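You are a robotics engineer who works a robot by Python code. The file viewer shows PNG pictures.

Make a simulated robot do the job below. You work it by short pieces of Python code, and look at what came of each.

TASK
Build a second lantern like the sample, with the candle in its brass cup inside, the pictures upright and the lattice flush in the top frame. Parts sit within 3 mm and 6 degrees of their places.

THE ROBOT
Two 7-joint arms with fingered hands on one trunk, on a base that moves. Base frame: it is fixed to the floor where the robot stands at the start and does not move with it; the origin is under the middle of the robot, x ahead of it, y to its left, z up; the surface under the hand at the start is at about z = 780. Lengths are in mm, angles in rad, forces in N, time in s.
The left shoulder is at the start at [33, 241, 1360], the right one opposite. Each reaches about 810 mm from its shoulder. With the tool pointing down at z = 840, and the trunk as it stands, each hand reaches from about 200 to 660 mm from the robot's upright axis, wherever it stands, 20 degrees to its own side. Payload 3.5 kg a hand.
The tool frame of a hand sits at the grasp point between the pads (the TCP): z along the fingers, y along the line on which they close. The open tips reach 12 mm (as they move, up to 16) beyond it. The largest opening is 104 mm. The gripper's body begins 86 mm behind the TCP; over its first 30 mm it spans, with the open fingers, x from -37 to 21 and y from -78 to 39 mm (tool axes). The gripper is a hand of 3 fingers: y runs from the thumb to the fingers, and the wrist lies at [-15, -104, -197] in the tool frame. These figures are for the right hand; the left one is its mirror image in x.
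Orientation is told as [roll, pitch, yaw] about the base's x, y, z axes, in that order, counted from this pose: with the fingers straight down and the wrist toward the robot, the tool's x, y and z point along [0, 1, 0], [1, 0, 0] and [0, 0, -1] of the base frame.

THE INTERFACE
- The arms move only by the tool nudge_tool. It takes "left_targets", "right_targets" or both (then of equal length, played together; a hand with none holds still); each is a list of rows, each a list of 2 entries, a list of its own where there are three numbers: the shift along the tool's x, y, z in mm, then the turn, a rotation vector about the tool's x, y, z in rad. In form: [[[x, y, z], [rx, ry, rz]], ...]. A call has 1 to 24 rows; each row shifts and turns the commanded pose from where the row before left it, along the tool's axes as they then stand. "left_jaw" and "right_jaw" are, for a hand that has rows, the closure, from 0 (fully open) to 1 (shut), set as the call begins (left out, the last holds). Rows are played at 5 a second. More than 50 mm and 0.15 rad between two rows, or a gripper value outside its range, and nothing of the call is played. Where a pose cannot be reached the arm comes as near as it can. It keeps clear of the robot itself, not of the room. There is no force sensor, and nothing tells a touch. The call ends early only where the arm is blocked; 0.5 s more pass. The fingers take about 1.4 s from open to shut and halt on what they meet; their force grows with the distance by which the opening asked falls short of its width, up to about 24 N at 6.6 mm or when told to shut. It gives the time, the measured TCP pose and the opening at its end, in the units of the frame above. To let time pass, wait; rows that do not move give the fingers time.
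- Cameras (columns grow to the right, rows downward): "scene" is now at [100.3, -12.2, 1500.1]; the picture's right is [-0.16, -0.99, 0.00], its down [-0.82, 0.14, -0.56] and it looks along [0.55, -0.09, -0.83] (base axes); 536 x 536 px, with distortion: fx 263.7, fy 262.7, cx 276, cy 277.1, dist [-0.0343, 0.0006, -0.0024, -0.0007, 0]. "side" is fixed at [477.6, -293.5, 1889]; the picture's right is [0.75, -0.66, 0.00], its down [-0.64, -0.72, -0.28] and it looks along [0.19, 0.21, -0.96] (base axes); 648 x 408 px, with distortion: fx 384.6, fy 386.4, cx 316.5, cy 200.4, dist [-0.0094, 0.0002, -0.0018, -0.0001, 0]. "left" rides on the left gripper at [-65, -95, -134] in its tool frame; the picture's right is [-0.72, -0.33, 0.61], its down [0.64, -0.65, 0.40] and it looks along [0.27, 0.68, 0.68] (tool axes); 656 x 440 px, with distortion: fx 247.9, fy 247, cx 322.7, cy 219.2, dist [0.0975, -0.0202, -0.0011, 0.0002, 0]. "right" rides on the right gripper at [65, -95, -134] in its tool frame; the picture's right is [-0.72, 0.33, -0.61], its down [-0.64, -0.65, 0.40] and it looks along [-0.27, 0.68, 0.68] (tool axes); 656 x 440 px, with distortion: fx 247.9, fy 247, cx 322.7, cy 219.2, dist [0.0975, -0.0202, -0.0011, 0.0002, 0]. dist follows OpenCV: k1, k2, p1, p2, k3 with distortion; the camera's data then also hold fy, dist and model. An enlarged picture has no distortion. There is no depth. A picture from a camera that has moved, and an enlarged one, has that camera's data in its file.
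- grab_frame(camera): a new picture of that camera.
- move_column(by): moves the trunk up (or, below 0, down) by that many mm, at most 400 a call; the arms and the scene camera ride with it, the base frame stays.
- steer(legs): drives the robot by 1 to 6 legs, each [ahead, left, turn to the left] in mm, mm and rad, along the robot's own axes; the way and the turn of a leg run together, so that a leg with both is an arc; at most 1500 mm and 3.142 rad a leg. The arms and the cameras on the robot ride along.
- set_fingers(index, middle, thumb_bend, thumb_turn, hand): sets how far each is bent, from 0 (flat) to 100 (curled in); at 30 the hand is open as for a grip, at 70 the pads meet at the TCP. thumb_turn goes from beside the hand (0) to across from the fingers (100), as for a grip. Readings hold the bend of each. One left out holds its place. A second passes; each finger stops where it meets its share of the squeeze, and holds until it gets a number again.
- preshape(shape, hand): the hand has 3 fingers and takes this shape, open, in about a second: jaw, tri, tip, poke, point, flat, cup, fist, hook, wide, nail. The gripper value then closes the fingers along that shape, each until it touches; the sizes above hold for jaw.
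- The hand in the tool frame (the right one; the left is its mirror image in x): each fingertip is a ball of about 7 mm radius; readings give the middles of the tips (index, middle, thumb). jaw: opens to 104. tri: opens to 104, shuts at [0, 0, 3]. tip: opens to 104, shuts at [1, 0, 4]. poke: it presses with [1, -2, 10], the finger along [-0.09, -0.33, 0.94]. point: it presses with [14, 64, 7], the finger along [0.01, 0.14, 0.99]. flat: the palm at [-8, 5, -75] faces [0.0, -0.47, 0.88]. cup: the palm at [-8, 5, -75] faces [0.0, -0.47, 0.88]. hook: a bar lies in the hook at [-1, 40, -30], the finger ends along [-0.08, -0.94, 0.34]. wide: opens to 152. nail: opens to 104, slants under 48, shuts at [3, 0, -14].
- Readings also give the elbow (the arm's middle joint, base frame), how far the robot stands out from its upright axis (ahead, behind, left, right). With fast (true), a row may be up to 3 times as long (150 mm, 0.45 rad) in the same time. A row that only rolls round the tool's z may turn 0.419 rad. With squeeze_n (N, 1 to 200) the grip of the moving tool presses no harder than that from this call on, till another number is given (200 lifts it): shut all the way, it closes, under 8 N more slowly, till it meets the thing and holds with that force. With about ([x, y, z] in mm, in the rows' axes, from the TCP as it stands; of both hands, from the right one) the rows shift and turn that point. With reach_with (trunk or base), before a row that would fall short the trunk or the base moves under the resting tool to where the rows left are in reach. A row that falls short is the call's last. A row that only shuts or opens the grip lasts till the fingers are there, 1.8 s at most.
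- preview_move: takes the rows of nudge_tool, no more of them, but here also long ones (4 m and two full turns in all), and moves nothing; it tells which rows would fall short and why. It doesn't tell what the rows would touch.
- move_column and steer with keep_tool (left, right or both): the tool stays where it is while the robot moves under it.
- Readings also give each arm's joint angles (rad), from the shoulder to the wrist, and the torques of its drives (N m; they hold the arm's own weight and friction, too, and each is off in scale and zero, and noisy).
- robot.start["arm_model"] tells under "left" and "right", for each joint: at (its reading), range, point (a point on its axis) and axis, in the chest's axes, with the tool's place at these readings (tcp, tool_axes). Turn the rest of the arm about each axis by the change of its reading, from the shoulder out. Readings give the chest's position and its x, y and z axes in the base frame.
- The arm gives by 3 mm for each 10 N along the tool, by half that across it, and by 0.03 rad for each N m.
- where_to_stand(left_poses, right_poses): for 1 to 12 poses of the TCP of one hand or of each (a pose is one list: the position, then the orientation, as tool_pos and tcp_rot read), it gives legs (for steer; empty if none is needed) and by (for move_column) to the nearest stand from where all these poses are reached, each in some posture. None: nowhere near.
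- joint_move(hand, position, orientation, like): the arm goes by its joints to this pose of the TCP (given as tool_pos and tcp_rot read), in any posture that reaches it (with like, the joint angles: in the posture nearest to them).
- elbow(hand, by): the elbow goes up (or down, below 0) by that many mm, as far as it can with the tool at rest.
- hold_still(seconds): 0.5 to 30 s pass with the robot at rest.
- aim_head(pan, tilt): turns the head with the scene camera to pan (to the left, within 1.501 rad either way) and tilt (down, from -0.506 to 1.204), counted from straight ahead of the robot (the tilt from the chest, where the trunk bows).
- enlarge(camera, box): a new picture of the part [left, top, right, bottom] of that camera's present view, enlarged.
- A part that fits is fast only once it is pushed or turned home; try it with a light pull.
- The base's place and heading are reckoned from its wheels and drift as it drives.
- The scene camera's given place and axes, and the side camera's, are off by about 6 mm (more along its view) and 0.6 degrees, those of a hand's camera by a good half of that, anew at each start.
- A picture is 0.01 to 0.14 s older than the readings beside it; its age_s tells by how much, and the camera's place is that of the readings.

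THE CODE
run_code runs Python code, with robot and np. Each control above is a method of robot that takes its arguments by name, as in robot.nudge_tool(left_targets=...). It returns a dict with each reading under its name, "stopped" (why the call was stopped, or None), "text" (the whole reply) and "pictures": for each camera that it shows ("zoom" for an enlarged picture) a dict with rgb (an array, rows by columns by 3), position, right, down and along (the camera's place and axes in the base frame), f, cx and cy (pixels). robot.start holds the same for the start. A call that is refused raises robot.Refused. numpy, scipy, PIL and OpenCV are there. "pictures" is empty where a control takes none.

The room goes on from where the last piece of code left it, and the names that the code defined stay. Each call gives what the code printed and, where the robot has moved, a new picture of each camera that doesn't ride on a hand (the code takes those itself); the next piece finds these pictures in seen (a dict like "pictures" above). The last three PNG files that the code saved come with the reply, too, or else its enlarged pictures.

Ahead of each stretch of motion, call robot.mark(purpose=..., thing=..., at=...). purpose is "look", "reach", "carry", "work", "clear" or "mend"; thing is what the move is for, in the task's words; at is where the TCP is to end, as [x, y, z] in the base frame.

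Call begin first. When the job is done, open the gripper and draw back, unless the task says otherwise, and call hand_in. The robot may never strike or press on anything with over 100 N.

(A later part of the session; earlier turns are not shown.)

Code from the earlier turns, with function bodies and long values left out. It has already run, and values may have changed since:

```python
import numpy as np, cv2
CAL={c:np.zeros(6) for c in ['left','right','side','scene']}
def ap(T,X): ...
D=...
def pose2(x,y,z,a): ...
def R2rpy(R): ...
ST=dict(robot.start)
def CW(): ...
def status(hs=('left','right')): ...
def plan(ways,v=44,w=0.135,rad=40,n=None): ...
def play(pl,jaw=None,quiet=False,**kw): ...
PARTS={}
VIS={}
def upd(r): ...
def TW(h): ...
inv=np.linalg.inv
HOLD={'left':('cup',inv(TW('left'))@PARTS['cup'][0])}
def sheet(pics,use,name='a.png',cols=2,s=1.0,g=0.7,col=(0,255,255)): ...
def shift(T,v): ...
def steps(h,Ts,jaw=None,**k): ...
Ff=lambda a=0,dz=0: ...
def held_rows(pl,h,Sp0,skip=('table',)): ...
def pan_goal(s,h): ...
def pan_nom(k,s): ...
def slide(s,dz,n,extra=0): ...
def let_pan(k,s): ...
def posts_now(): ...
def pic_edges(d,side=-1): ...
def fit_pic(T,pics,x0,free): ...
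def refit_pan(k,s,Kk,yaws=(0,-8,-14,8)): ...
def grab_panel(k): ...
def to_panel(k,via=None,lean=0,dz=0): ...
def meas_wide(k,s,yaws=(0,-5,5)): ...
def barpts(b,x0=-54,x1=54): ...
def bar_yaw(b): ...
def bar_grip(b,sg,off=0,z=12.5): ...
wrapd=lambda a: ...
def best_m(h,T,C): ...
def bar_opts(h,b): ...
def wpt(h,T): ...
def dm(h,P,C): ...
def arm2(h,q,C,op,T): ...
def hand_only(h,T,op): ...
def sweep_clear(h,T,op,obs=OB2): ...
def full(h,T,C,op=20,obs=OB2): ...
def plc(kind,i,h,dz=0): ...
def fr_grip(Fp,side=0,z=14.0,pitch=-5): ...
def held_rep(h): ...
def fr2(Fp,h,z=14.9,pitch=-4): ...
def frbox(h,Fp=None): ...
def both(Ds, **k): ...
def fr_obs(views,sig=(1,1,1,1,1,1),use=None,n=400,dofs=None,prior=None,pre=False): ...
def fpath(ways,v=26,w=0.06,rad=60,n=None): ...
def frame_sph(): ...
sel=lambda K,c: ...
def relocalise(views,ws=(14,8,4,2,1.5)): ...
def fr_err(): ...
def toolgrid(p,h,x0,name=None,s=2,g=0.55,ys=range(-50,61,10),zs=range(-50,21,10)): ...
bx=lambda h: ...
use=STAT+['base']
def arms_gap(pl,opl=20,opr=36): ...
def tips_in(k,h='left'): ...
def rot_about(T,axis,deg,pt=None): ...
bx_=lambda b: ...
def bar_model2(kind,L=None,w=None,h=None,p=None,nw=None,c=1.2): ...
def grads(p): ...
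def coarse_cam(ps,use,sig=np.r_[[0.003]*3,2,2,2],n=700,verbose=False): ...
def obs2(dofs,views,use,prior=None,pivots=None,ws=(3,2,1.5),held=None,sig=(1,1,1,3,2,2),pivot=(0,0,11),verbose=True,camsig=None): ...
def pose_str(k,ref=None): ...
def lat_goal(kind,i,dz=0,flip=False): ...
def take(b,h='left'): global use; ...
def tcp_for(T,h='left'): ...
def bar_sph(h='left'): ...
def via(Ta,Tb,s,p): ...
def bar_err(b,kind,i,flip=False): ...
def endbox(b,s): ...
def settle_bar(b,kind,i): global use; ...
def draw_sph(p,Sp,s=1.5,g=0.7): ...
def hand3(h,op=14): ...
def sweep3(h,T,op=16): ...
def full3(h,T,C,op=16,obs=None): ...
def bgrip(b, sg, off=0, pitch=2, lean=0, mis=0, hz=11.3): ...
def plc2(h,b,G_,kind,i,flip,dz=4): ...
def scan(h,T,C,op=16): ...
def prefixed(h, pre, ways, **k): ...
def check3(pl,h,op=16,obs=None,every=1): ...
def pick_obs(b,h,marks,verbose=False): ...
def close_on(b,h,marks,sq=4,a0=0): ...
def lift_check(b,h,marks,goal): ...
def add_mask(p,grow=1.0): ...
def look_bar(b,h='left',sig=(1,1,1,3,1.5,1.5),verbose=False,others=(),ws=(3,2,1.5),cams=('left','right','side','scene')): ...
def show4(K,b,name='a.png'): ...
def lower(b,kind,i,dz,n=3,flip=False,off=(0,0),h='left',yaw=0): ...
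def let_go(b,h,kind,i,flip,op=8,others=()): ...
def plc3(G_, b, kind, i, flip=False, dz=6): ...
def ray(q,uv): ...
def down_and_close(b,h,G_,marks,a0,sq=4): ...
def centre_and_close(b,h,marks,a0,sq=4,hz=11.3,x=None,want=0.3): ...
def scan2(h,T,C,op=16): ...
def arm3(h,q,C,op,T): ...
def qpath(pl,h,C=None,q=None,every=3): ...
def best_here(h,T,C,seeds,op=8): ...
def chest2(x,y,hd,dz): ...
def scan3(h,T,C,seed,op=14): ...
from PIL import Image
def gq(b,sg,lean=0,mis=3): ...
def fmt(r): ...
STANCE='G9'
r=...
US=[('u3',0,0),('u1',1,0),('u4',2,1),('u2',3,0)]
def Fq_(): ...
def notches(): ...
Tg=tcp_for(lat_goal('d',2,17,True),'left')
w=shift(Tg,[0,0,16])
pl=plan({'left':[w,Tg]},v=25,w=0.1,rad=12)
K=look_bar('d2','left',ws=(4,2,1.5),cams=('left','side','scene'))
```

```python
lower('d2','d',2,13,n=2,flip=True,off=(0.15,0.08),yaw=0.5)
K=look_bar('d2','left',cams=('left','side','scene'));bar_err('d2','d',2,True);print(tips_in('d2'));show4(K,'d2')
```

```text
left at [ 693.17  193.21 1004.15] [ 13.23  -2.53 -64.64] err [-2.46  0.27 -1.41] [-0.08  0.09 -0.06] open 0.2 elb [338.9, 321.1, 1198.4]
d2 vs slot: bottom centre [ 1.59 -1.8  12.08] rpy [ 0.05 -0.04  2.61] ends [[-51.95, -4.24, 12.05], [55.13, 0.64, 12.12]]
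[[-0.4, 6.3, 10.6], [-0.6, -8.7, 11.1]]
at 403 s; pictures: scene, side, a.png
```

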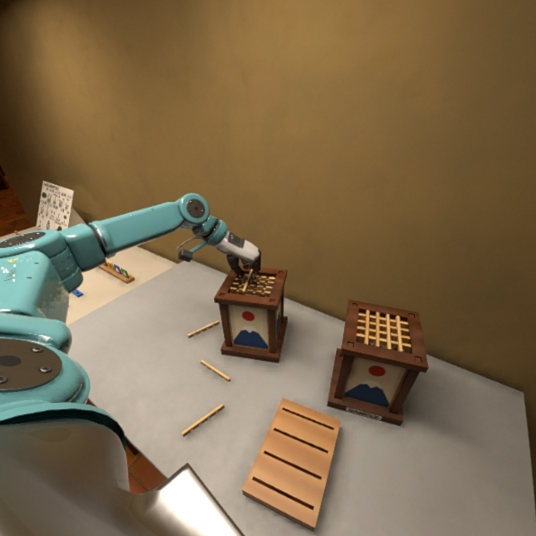

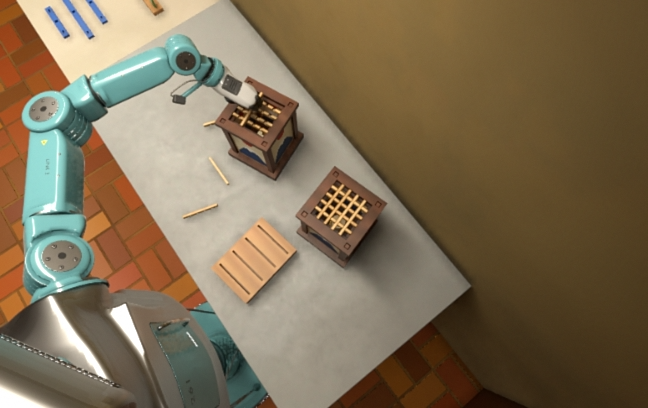

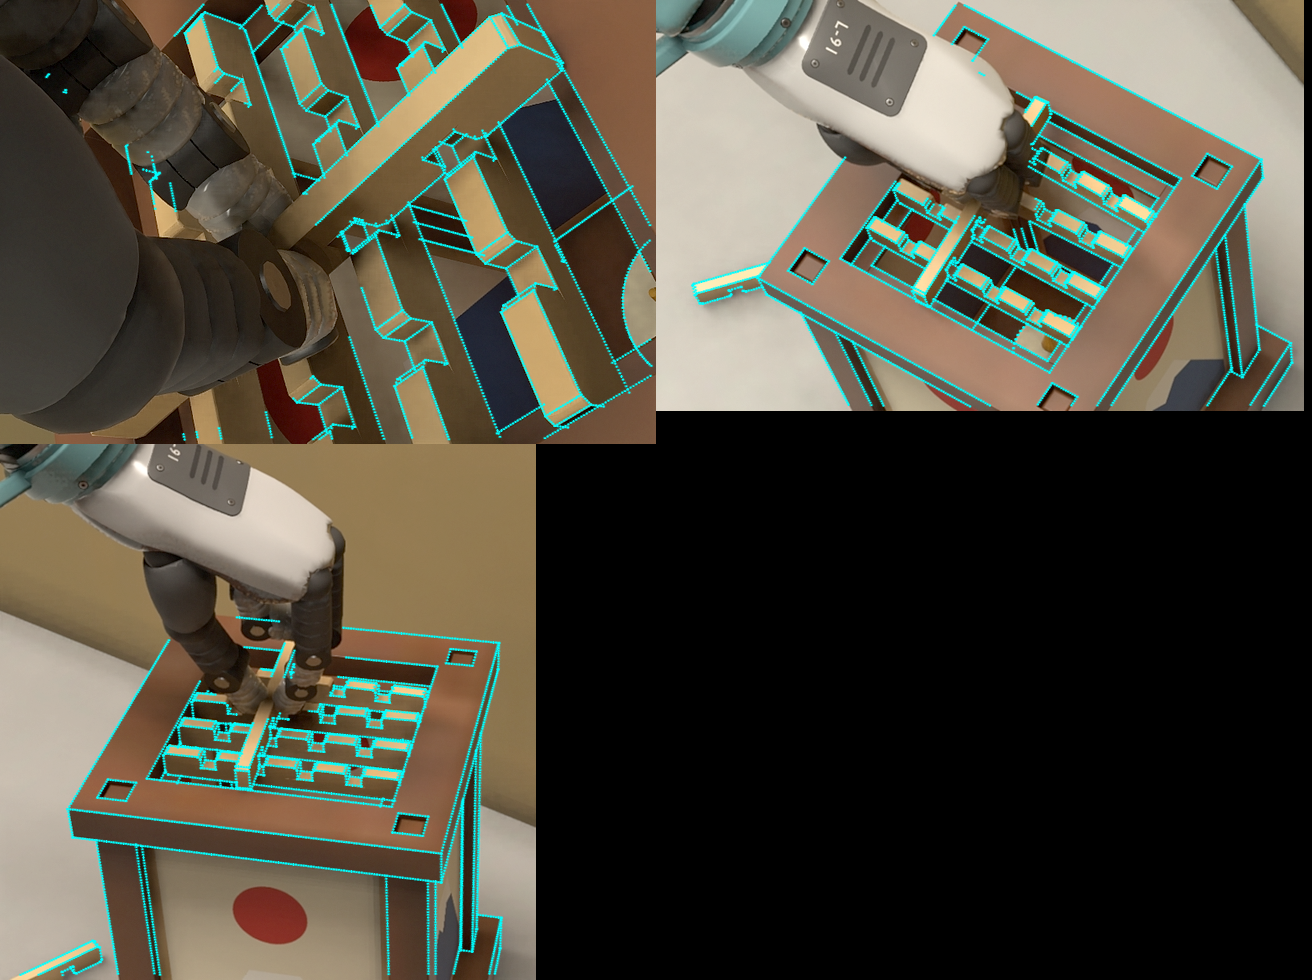

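```python
K=look_bar('d2','left',cams=('left','side','scene'),others=('u1','u2','u3','u4'));bar_err('d2','d',2,True);print(tips_in('d2'),ST['left_fingertips'],ST['left_bend']);NT=notches()
M=inv(HOLD['left'][1]);print(M[:3,3],np.degrees(R2rpy(M[:3,:3])))
print(len(K),[p['cam'] for p in K])
ps=sel(K,'left');Image.fromarray(np.vstack([ps[0]['rgb'],ps[-1]['rgb']])).save('a.png')
Image.fromarray(sel(K,'scene')[0]['rgb']).resize((1072,1072),Image.LANCZOS).save('b.png')
```

```text
d2 vs slot: bottom centre [ 1.62 -1.83 12.13] rpy [ 0.01 -0.08  2.61] ends [[-51.92, -4.27, 12.06], [55.16, 0.61, 12.2]]
[[-0.4, 6.3, 10.6], [-0.6, -8.7, 11.0]] [[-1.3, 6.1, 4.5], [9.0, -2.8, -55.0], [0.4, -8.8, 3.8]] [69.0, 98.0, 70.0, 100.0]
upper slot 0 dx [ 0.57 -0.19  0.09 -1.09] dy [-0.38 -0.29 -0.    0.36]
upper slot 1 dx [ 0.53 -0.14 -0.37 -0.42] dy [-0.38 -0.29 -0.01  0.35]
upper slot 2 dx [ 0.49 -0.08 -0.82  0.26] dy [-0.38 -0.29 -0.01  0.34]
upper slot 3 dx [ 0.45 -0.02 -1.28  0.93] dy [-0.38 -0.29 -0.02  0.33]
[-0.09  0.03 15.01] [13.21 -2.45 94.76]
6 ['left', 'left', 'left', 'left', 'side', 'scene']
at 403 s; pictures: a.png, b.png
```

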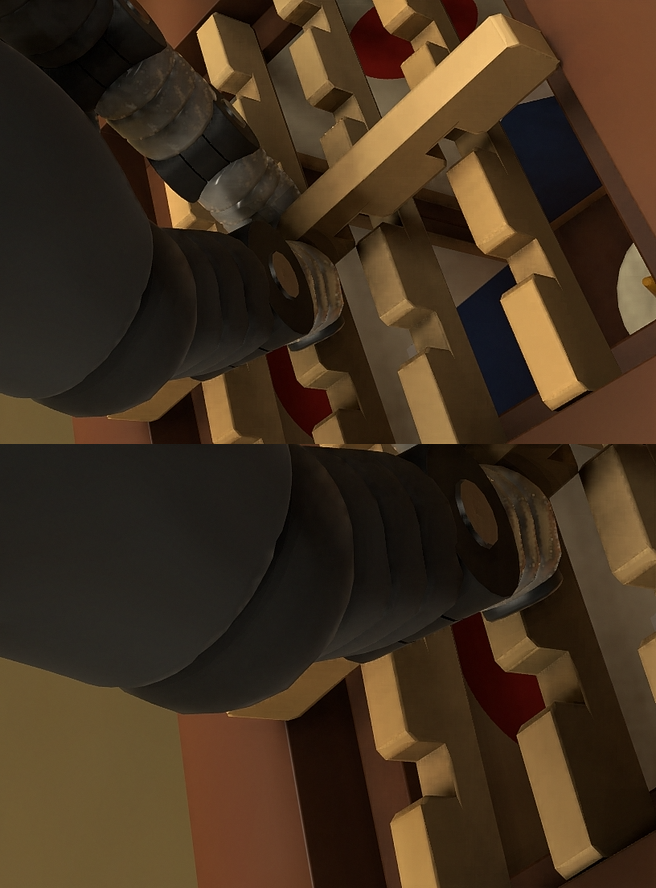

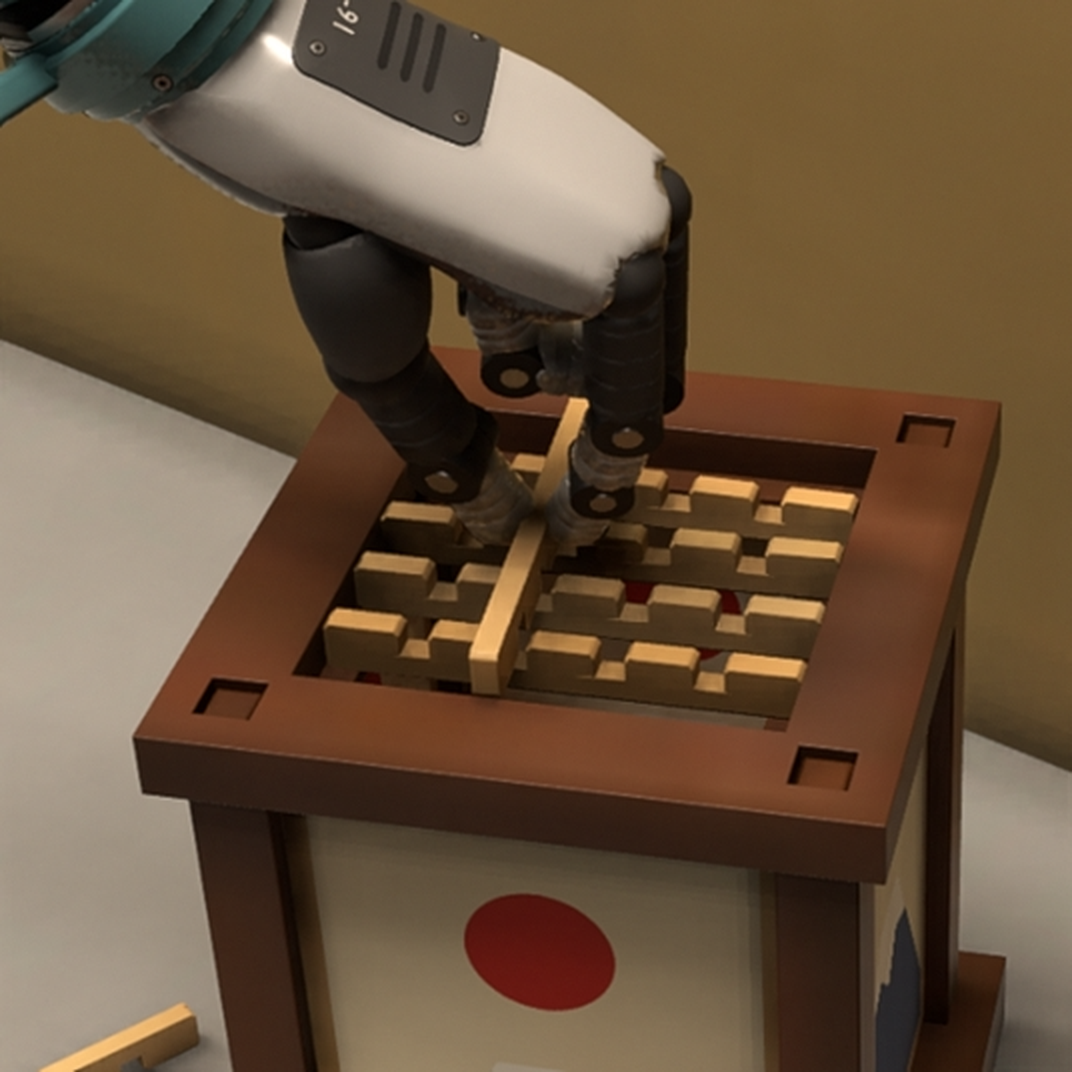

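```python
lower('d2','d',2,12.5,n=1,flip=True,off=(0.15,0.08),yaw=0.5)
K=look_bar('d2','left',cams=('left','side','scene'));bar_err('d2','d',2,True);print(tips_in('d2'),ST['left_fingertips'],ST['left_bend']);show4(K,'d2')
```

```text
left at [ 694.73  190.48 1004.95] [ 13.06  -2.47 -66.7 ] err [-1.33 -2.45 -0.24] [-0.08  0.14  0.07] open 0.2 elb [339.1, 316.5, 1195.8]
d2 vs slot: bottom centre [ 1.45  1.05 13.04] rpy [ 1.49 -0.37  0.73] ends [[-52.14, 0.37, 12.7], [55.04, 1.73, 13.39]]
[[-0.3, 6.3, 10.4], [-0.6, -8.6, 11.2]] [[-1.3, 6.1, 4.5], [9.0, -2.8, -55.0], [0.4, -8.8, 3.8]] [69.0, 98.0, 70.0, 100.0]
at 404 s; pictures: scene, side, a.png
```

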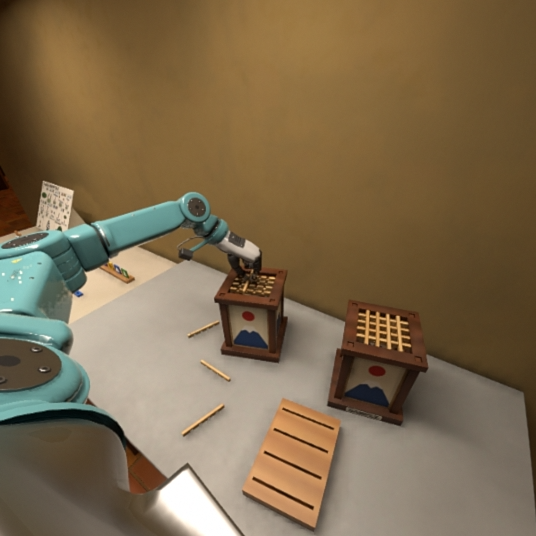

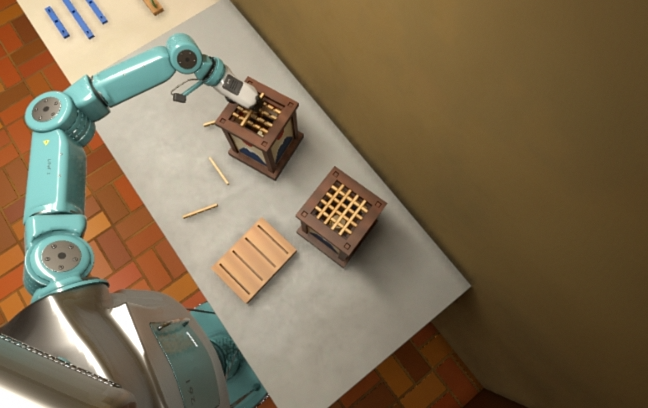

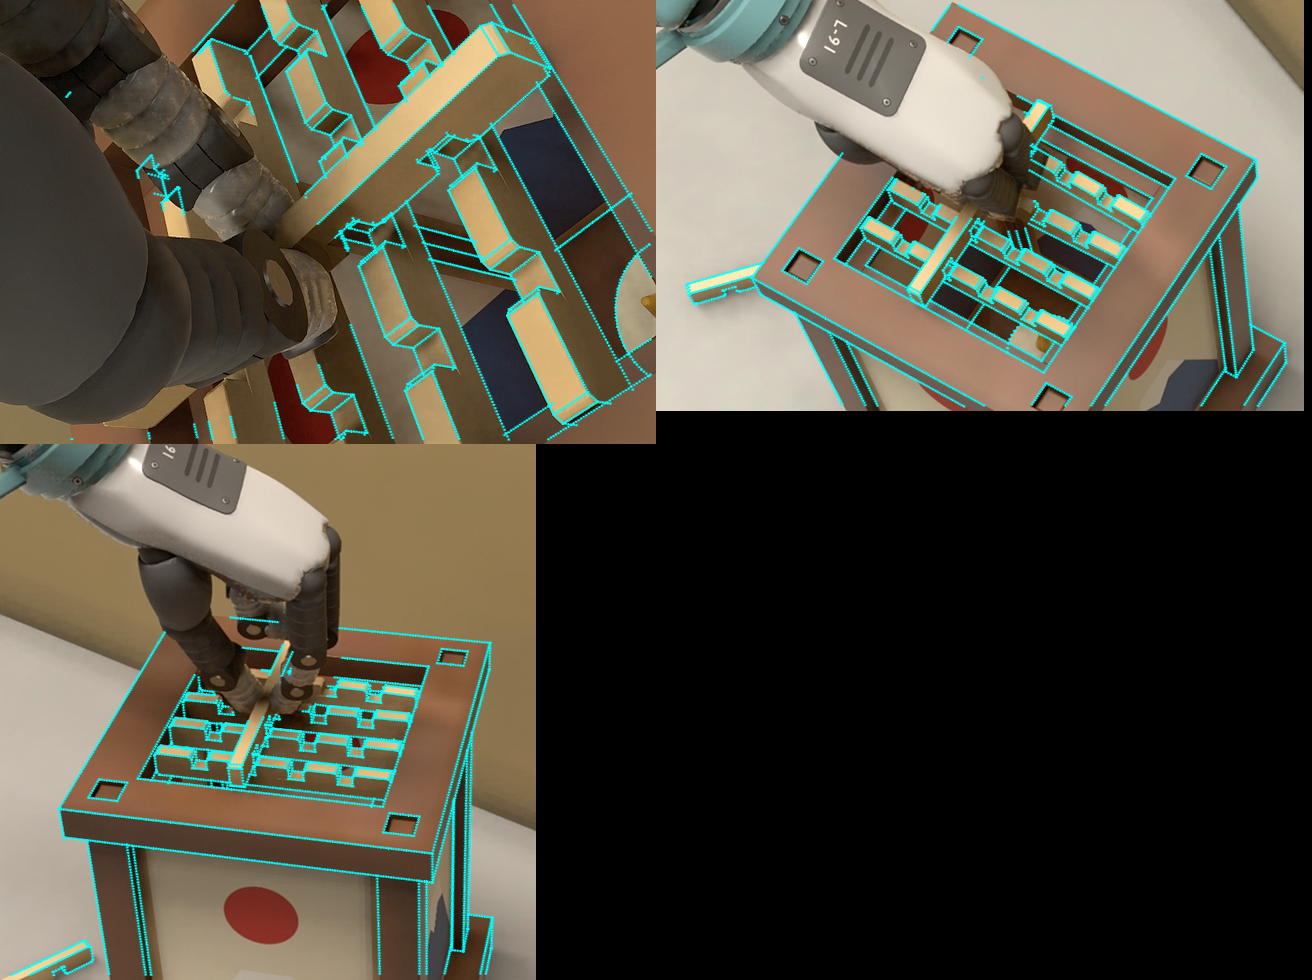

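```python
T0=TW('left');Ls=lat_goal('d',2,0,True)[:3,:3]
steps('left',[shift(T0,Ls@[-1.2,-0.8,-0.8]),shift(T0,Ls@[-1.2,-0.8,-2.8]),shift(T0,Ls@[-1.2,-0.8,-4.5])])
K=look_bar('d2','left',cams=('left','side','scene'),others=('u1','u2','u3','u4'));bar_err('d2','d',2,True);print(tips_in('d2'),ST['left_fingertips'],ST['left_bend']);NT=notches();show4(K,'d2')
```

```text
left at [ 695.86  192.56 1000.55] [ 13.23  -2.58 -66.65] err [-0.09 -0.44 -0.63] [-0.   -0.13  0.01] open 0.2 elb [342.7, 319.2, 1195.2]
d2 vs slot: bottom centre [-0.92 -0.45  8.35] rpy [0.12 3.24 0.31] ends [[-54.43, -0.74, 11.38], [52.59, -0.16, 5.32]]
[[-1.1, 8.0, 11.4], [0.5, -9.2, 11.9]] [[-0.6, 8.0, 3.8], [9.0, -2.8, -55.0], [-0.5, -9.3, 2.7]] [69.0, 98.0, 70.0, 100.0]
upper slot 0 dx [ 0.55 -0.14  0.5  -1.09] dy [-0.22 -0.12  0.1   0.21]
upper slot 1 dx [ 0.51 -0.11  0.01 -0.46] dy [-0.22 -0.12  0.09  0.2 ]
upper slot 2 dx [ 0.47 -0.09 -0.47  0.18] dy [-0.22 -0.12  0.09  0.2 ]
upper slot 3 dx [ 0.43 -0.06 -0.96  0.81] dy [-0.22 -0.12  0.08  0.19]
at 404 s; pictures: scene, side, a.png
```

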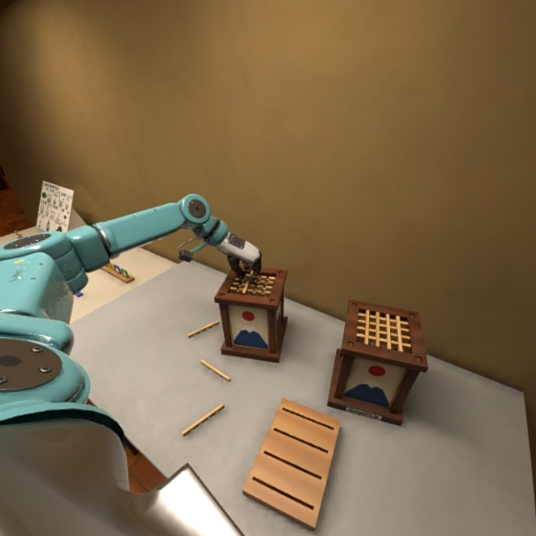

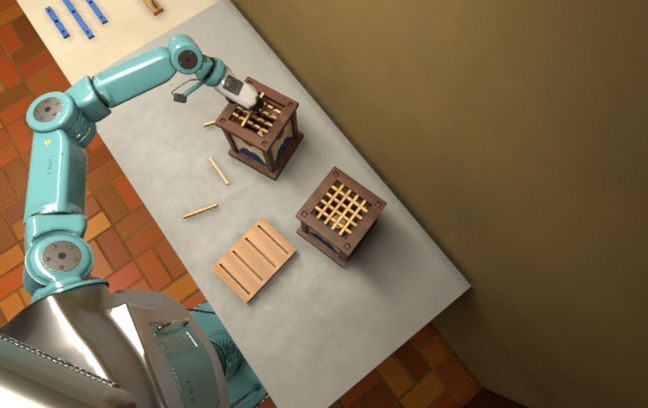

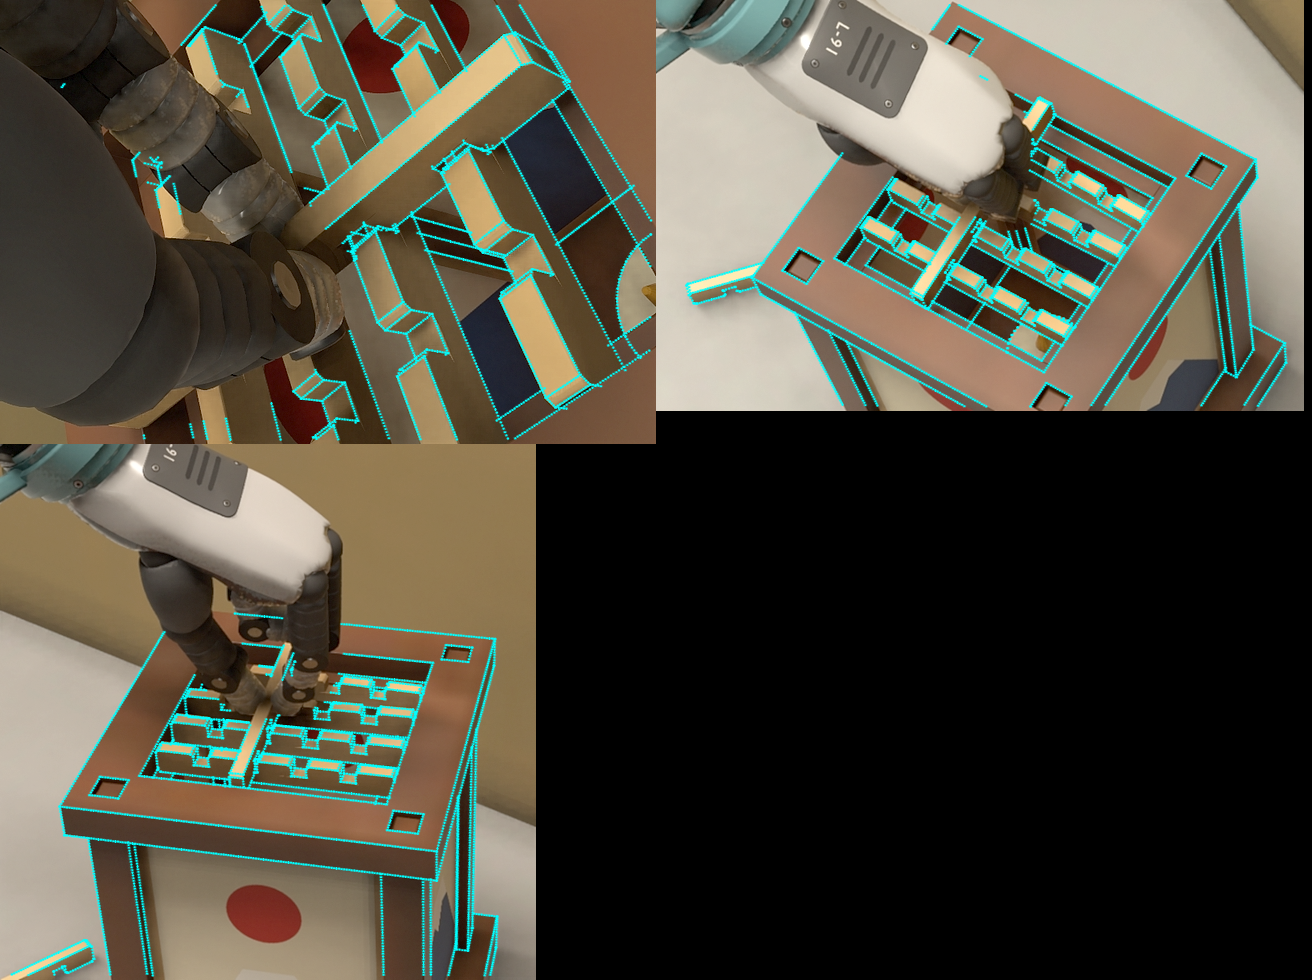

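```python
T0=TW('left')
steps('left',[shift(T0,Ls@[1.0,0.35,0.2]),shift(T0,Ls@[1.0,0.35,-0.3]),shift(T0,Ls@[1.0,0.35,-0.8])])
K=look_bar('d2','left',cams=('left','side','scene'),others=('u1','u2','u3','u4'));bar_err('d2','d',2,True);print(tips_in('d2'),ST['left_fingertips'],ST['left_bend']);NT=notches();show4(K,'d2')
```

```text
left at [695.24 191.47 998.75] [ 13.23  -2.47 -66.53] err [-0.29 -1.69 -1.46] [ 0.07 -0.    0.14] open 0.2 elb [342.7, 319.2, 1195.2]
d2 vs slot: bottom centre [-0.07  0.15  6.14] rpy [-0.34 -0.21  0.94] ends [[-53.66, -0.73, 5.95], [53.52, 1.04, 6.34]]
[[-1.0, 8.0, 11.5], [0.5, -9.3, 11.8]] [[-0.6, 8.0, 3.8], [9.0, -2.8, -55.0], [-0.5, -9.3, 2.7]] [69.0, 98.0, 70.0, 100.0]
upper slot 0 dx [ 0.53 -0.19  0.82 -1.01] dy [-0.54 -0.4   0.17  0.17]
upper slot 1 dx [ 0.53 -0.15  0.45 -0.35] dy [-0.54 -0.4   0.17  0.16]
upper slot 2 dx [ 0.53 -0.11  0.08  0.3 ] dy [-0.54 -0.4   0.17  0.15]
upper slot 3 dx [ 0.54 -0.06 -0.3   0.96] dy [-0.54 -0.4   0.16  0.14]
at 405 s; pictures: scene, side, a.png
```

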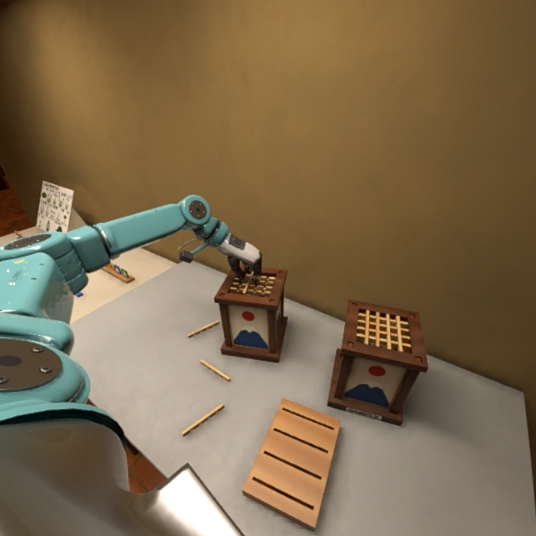

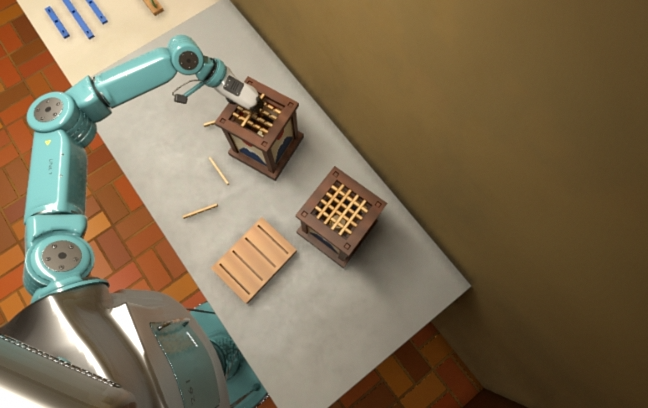

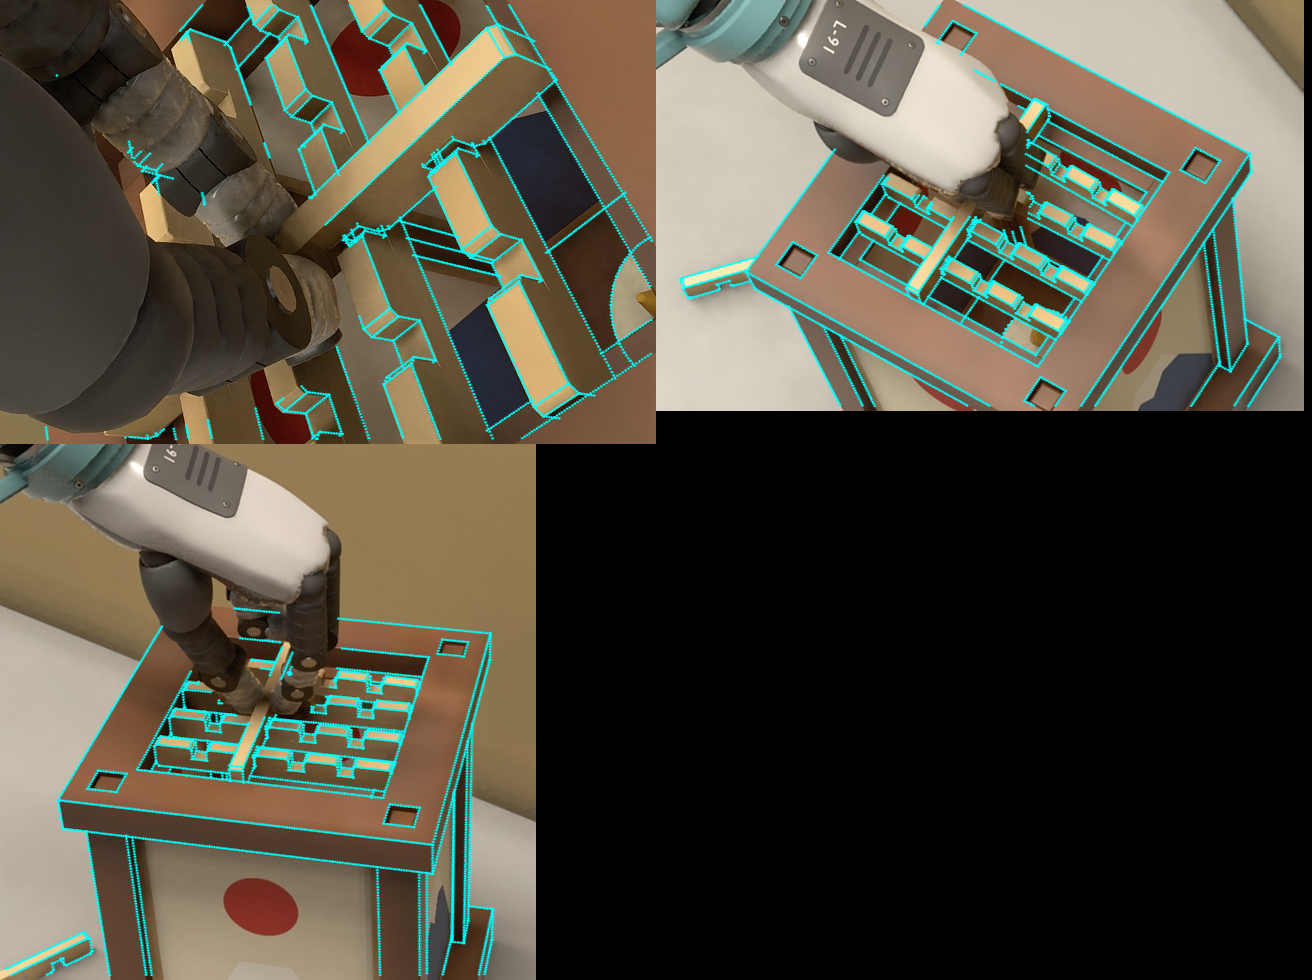

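```python
def look_us(extra={},cams=('left','side','scene'),held=None,tilt=True):
    V={'left':['frame','u1','u4','u2','u3'],'side':['frame'],'scene':['frame']};V={c:v for c,v in V.items() if c in cams}
    dofs={'frame':'xyc'};pr={'frame':0.3};pv={}
    for b,i,fl in US: dofs[b]='xyac' if tilt else 'xyc';pr[b]=1;pr[b+'.a']=4
    for b,d in extra.items(): dofs[b]=d;pr[b]=2
    return obs2(dofs,V,list(dict.fromkeys(use+list(extra))),prior=pr,verbose=False)
SAVE={b:PARTS[b][0].copy() for b,_,_ in US}
K=look_us({'d2':'xyzabc'})
for b,i,fl in US: bar_err(b,'u',i,fl)
bar_err('d2','d',2,True);NT=notches()
ps=sel(K,'left');Image.fromarray(ps[0]['rgb']).resize((1312,880),Image.LANCZOS).save('a.png')
Image.fromarray(sel(K,'scene')[0]['rgb']).resize((1072,1072),Image.LANCZOS).save('b.png')
```

```text
u3 vs slot: bottom centre [-0.53 -0.5   0.  ] rpy [ 0.01  0.04 -0.04] ends [[-54.13, -0.46, 0.04], [53.06, -0.54, -0.04]]
u1 vs slot: bottom centre [-0.39  0.16  0.  ] rpy [ 0.04  0.12 -0.29] ends [[-53.99, 0.44, 0.11], [53.2, -0.11, -0.11]]
u4 vs slot: bottom centre [-0.24  0.44  0.  ] rpy [0.04 0.12 0.47] ends [[-53.83, 0.0, 0.11], [53.36, 0.88, -0.11]]
u2 vs slot: bottom centre [0.11 0.13 0.  ] rpy [ 0.02  0.09 -1.85] ends [[-53.46, 1.86, 0.08], [53.67, -1.6, -0.08]]
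d2 vs slot: bottom centre [-0.09  0.25  6.19] rpy [ 0.05 -0.19  0.96] ends [[-53.67, -0.65, 6.02], [53.5, 1.15, 6.37]]
upper slot 0 dx [ 0.48 -0.33  0.71 -1.2 ] dy [-0.53 -0.38  0.22  0.13]
upper slot 1 dx [ 0.49 -0.22  0.53 -0.48] dy [-0.53 -0.38  0.22  0.12]
upper slot 2 dx [ 0.51 -0.1   0.34  0.23] dy [-0.53 -0.38  0.22  0.11]
upper slot 3 dx [0.52 0.01 0.16 0.94] dy [-0.53 -0.38  0.22  0.1 ]
at 405 s; pictures: a.png, b.png
```

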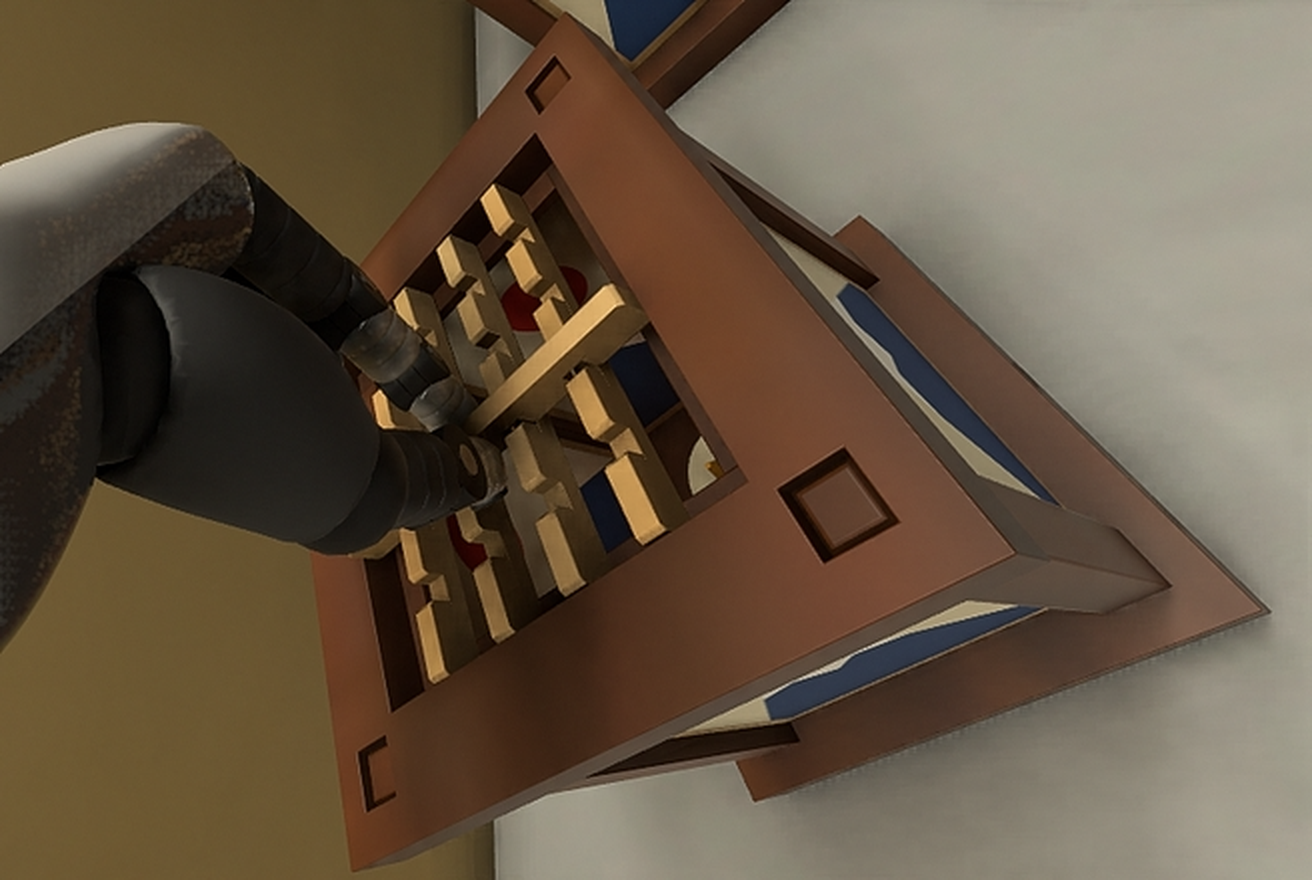

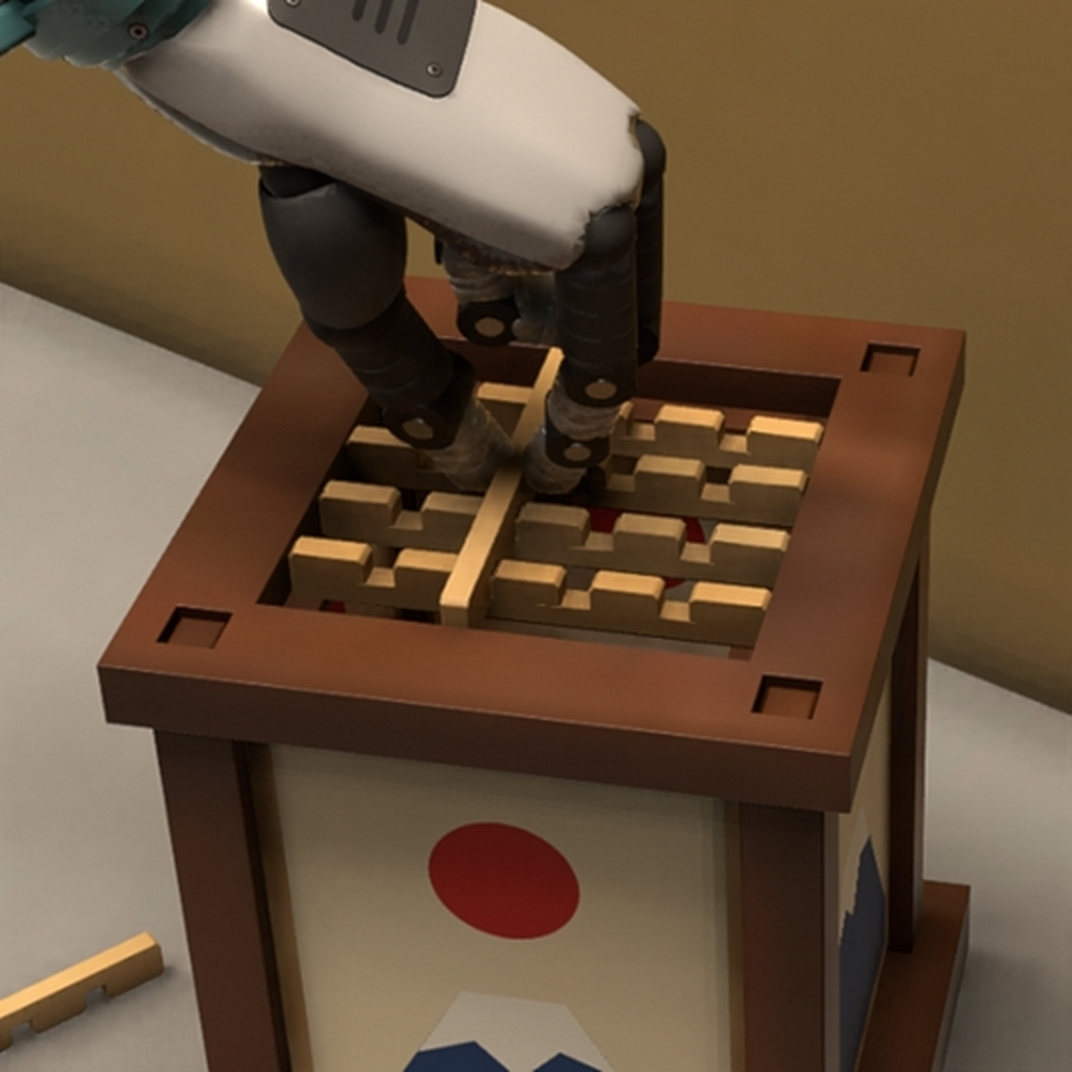

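```python
def look_us(extra={},cams=('left','side','scene'),tilt=True,ws=(3,2,1.5,1.5)):
    V={'left':['frame','u1','u4','u2','u3'],'side':['frame'],'scene':['frame']};V={c:v for c,v in V.items() if c in cams}
    dofs={'frame':'xyc'};pr={'frame':0.3};pv={}
    for b,i,fl in US: dofs[b]='xyabc' if tilt else 'xyc';pr[b]=2;pr[b+'.a']=6;pr[b+'.b']=6
    for b,d in extra.items(): dofs[b]=d;pr[b]=2
    return obs2(dofs,V,list(dict.fromkeys(use+list(extra))),prior=pr,verbose=False,ws=ws)
K=look_us({'d2':'xyzabc'})
for b,i,fl in US: bar_err(b,'u',i,fl)
bar_err('d2','d',2,True);NT=notches()
ps=[p for p in K if p['cam']=='left'];sheet(ps[1:3]+sel(K,'side')[:1]+sel(K,'scene')[:1],use+['d2'],'a.png')
```

```text
u3 vs slot: bottom centre [-0.54 -0.49  0.  ] rpy [ 0.14  0.06 -0.05] ends [[-54.14, -0.44, 0.05], [53.05, -0.54, -0.05]]
u1 vs slot: bottom centre [-0.42  0.2   0.  ] rpy [ 0.43  0.14 -0.31] ends [[-54.01, 0.49, 0.13], [53.18, -0.08, -0.13]]
u4 vs slot: bottom centre [-0.26  0.24  0.  ] rpy [-1.28  0.14  0.54] ends [[-53.85, -0.26, 0.13], [53.34, 0.75, -0.13]]
u2 vs slot: bottom centre [0.07 0.23 0.  ] rpy [ 0.56  0.18 -1.97] ends [[-53.49, 2.08, 0.17], [53.64, -1.61, -0.17]]
d2 vs slot: bottom centre [-0.09  0.25  6.21] rpy [ 0.03 -0.18  0.97] ends [[-53.68, -0.66, 6.04], [53.5, 1.15, 6.37]]
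upper slot 0 dx [ 0.47 -0.34  0.69 -1.31] dy [-0.54 -0.4   0.25  0.11]
upper slot 1 dx [ 0.49 -0.22  0.48 -0.56] dy [-0.54 -0.4   0.24  0.1 ]
upper slot 2 dx [ 0.51 -0.1   0.27  0.2 ] dy [-0.54 -0.4   0.24  0.08]
upper slot 3 dx [0.53 0.02 0.06 0.96] dy [-0.54 -0.4   0.24  0.07]
at 405 s; pictures: a.png
```

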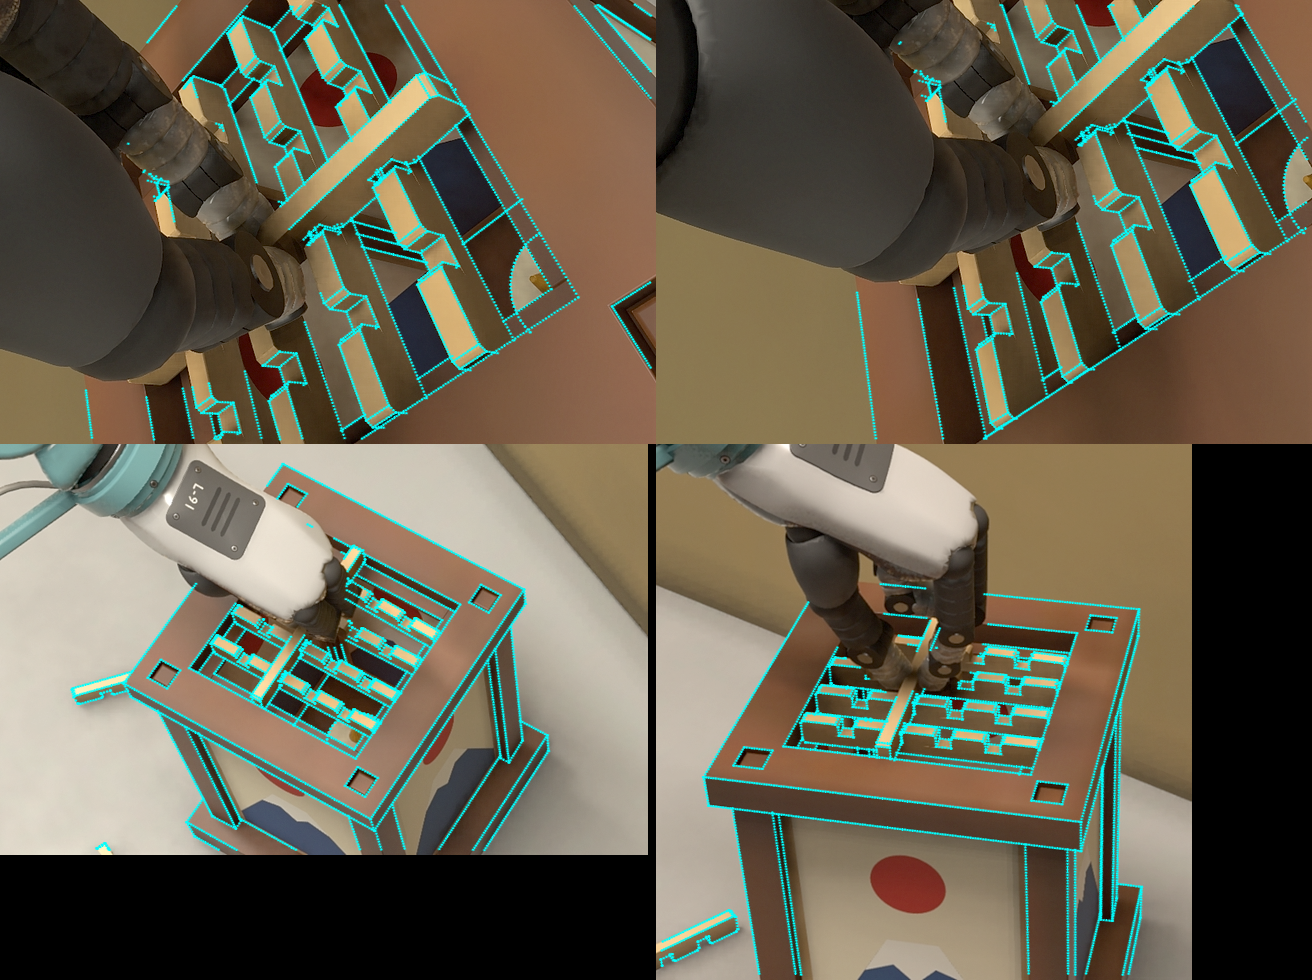

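```python
for b,i,fl in US: settle_bar(b,'u',i)
T0=TW('left')
steps('left',[shift(T0,Ls@[0,0,-1.2]),shift(T0,Ls@[0,0,-2.4])])
K=look_bar('d2','left',cams=('left','side','scene'),others=('u1','u2','u3','u4'));bar_err('d2','d',2,True);print(tips_in('d2'),ST['left_fingertips'],ST['left_bend']);NT=notches();show4(K,'d2')
```

```text
left at [695.86 192.46 994.75] [ 13.23  -2.47 -66.53] err [-0.39 -0.6  -1.59] [ 0.03 -0.12  0.14] open 0.2 elb [341.1, 315.7, 1190.9]
d2 vs slot: bottom centre [0.09 0.18 3.81] rpy [-0.4  -1.85  0.97] ends [[-53.47, -0.73, 2.08], [53.65, 1.08, 5.55]]
[[-0.9, 8.0, 11.5], [0.6, -9.3, 11.7]] [[-0.6, 8.0, 3.8], [9.0, -2.8, -55.0], [-0.5, -9.3, 2.7]] [69.0, 98.0, 70.0, 100.0]
upper slot 0 dx [ 0.45 -0.32  0.71 -1.07] dy [-0.56 -0.42  0.12  0.16]
upper slot 1 dx [ 0.42 -0.24  0.54 -0.41] dy [-0.56 -0.42  0.11  0.15]
upper slot 2 dx [ 0.4  -0.16  0.37  0.26] dy [-0.56 -0.42  0.11  0.14]
upper slot 3 dx [ 0.37 -0.08  0.2   0.92] dy [-0.56 -0.42  0.11  0.13]
at 407 s; pictures: scene, side, a.png
```

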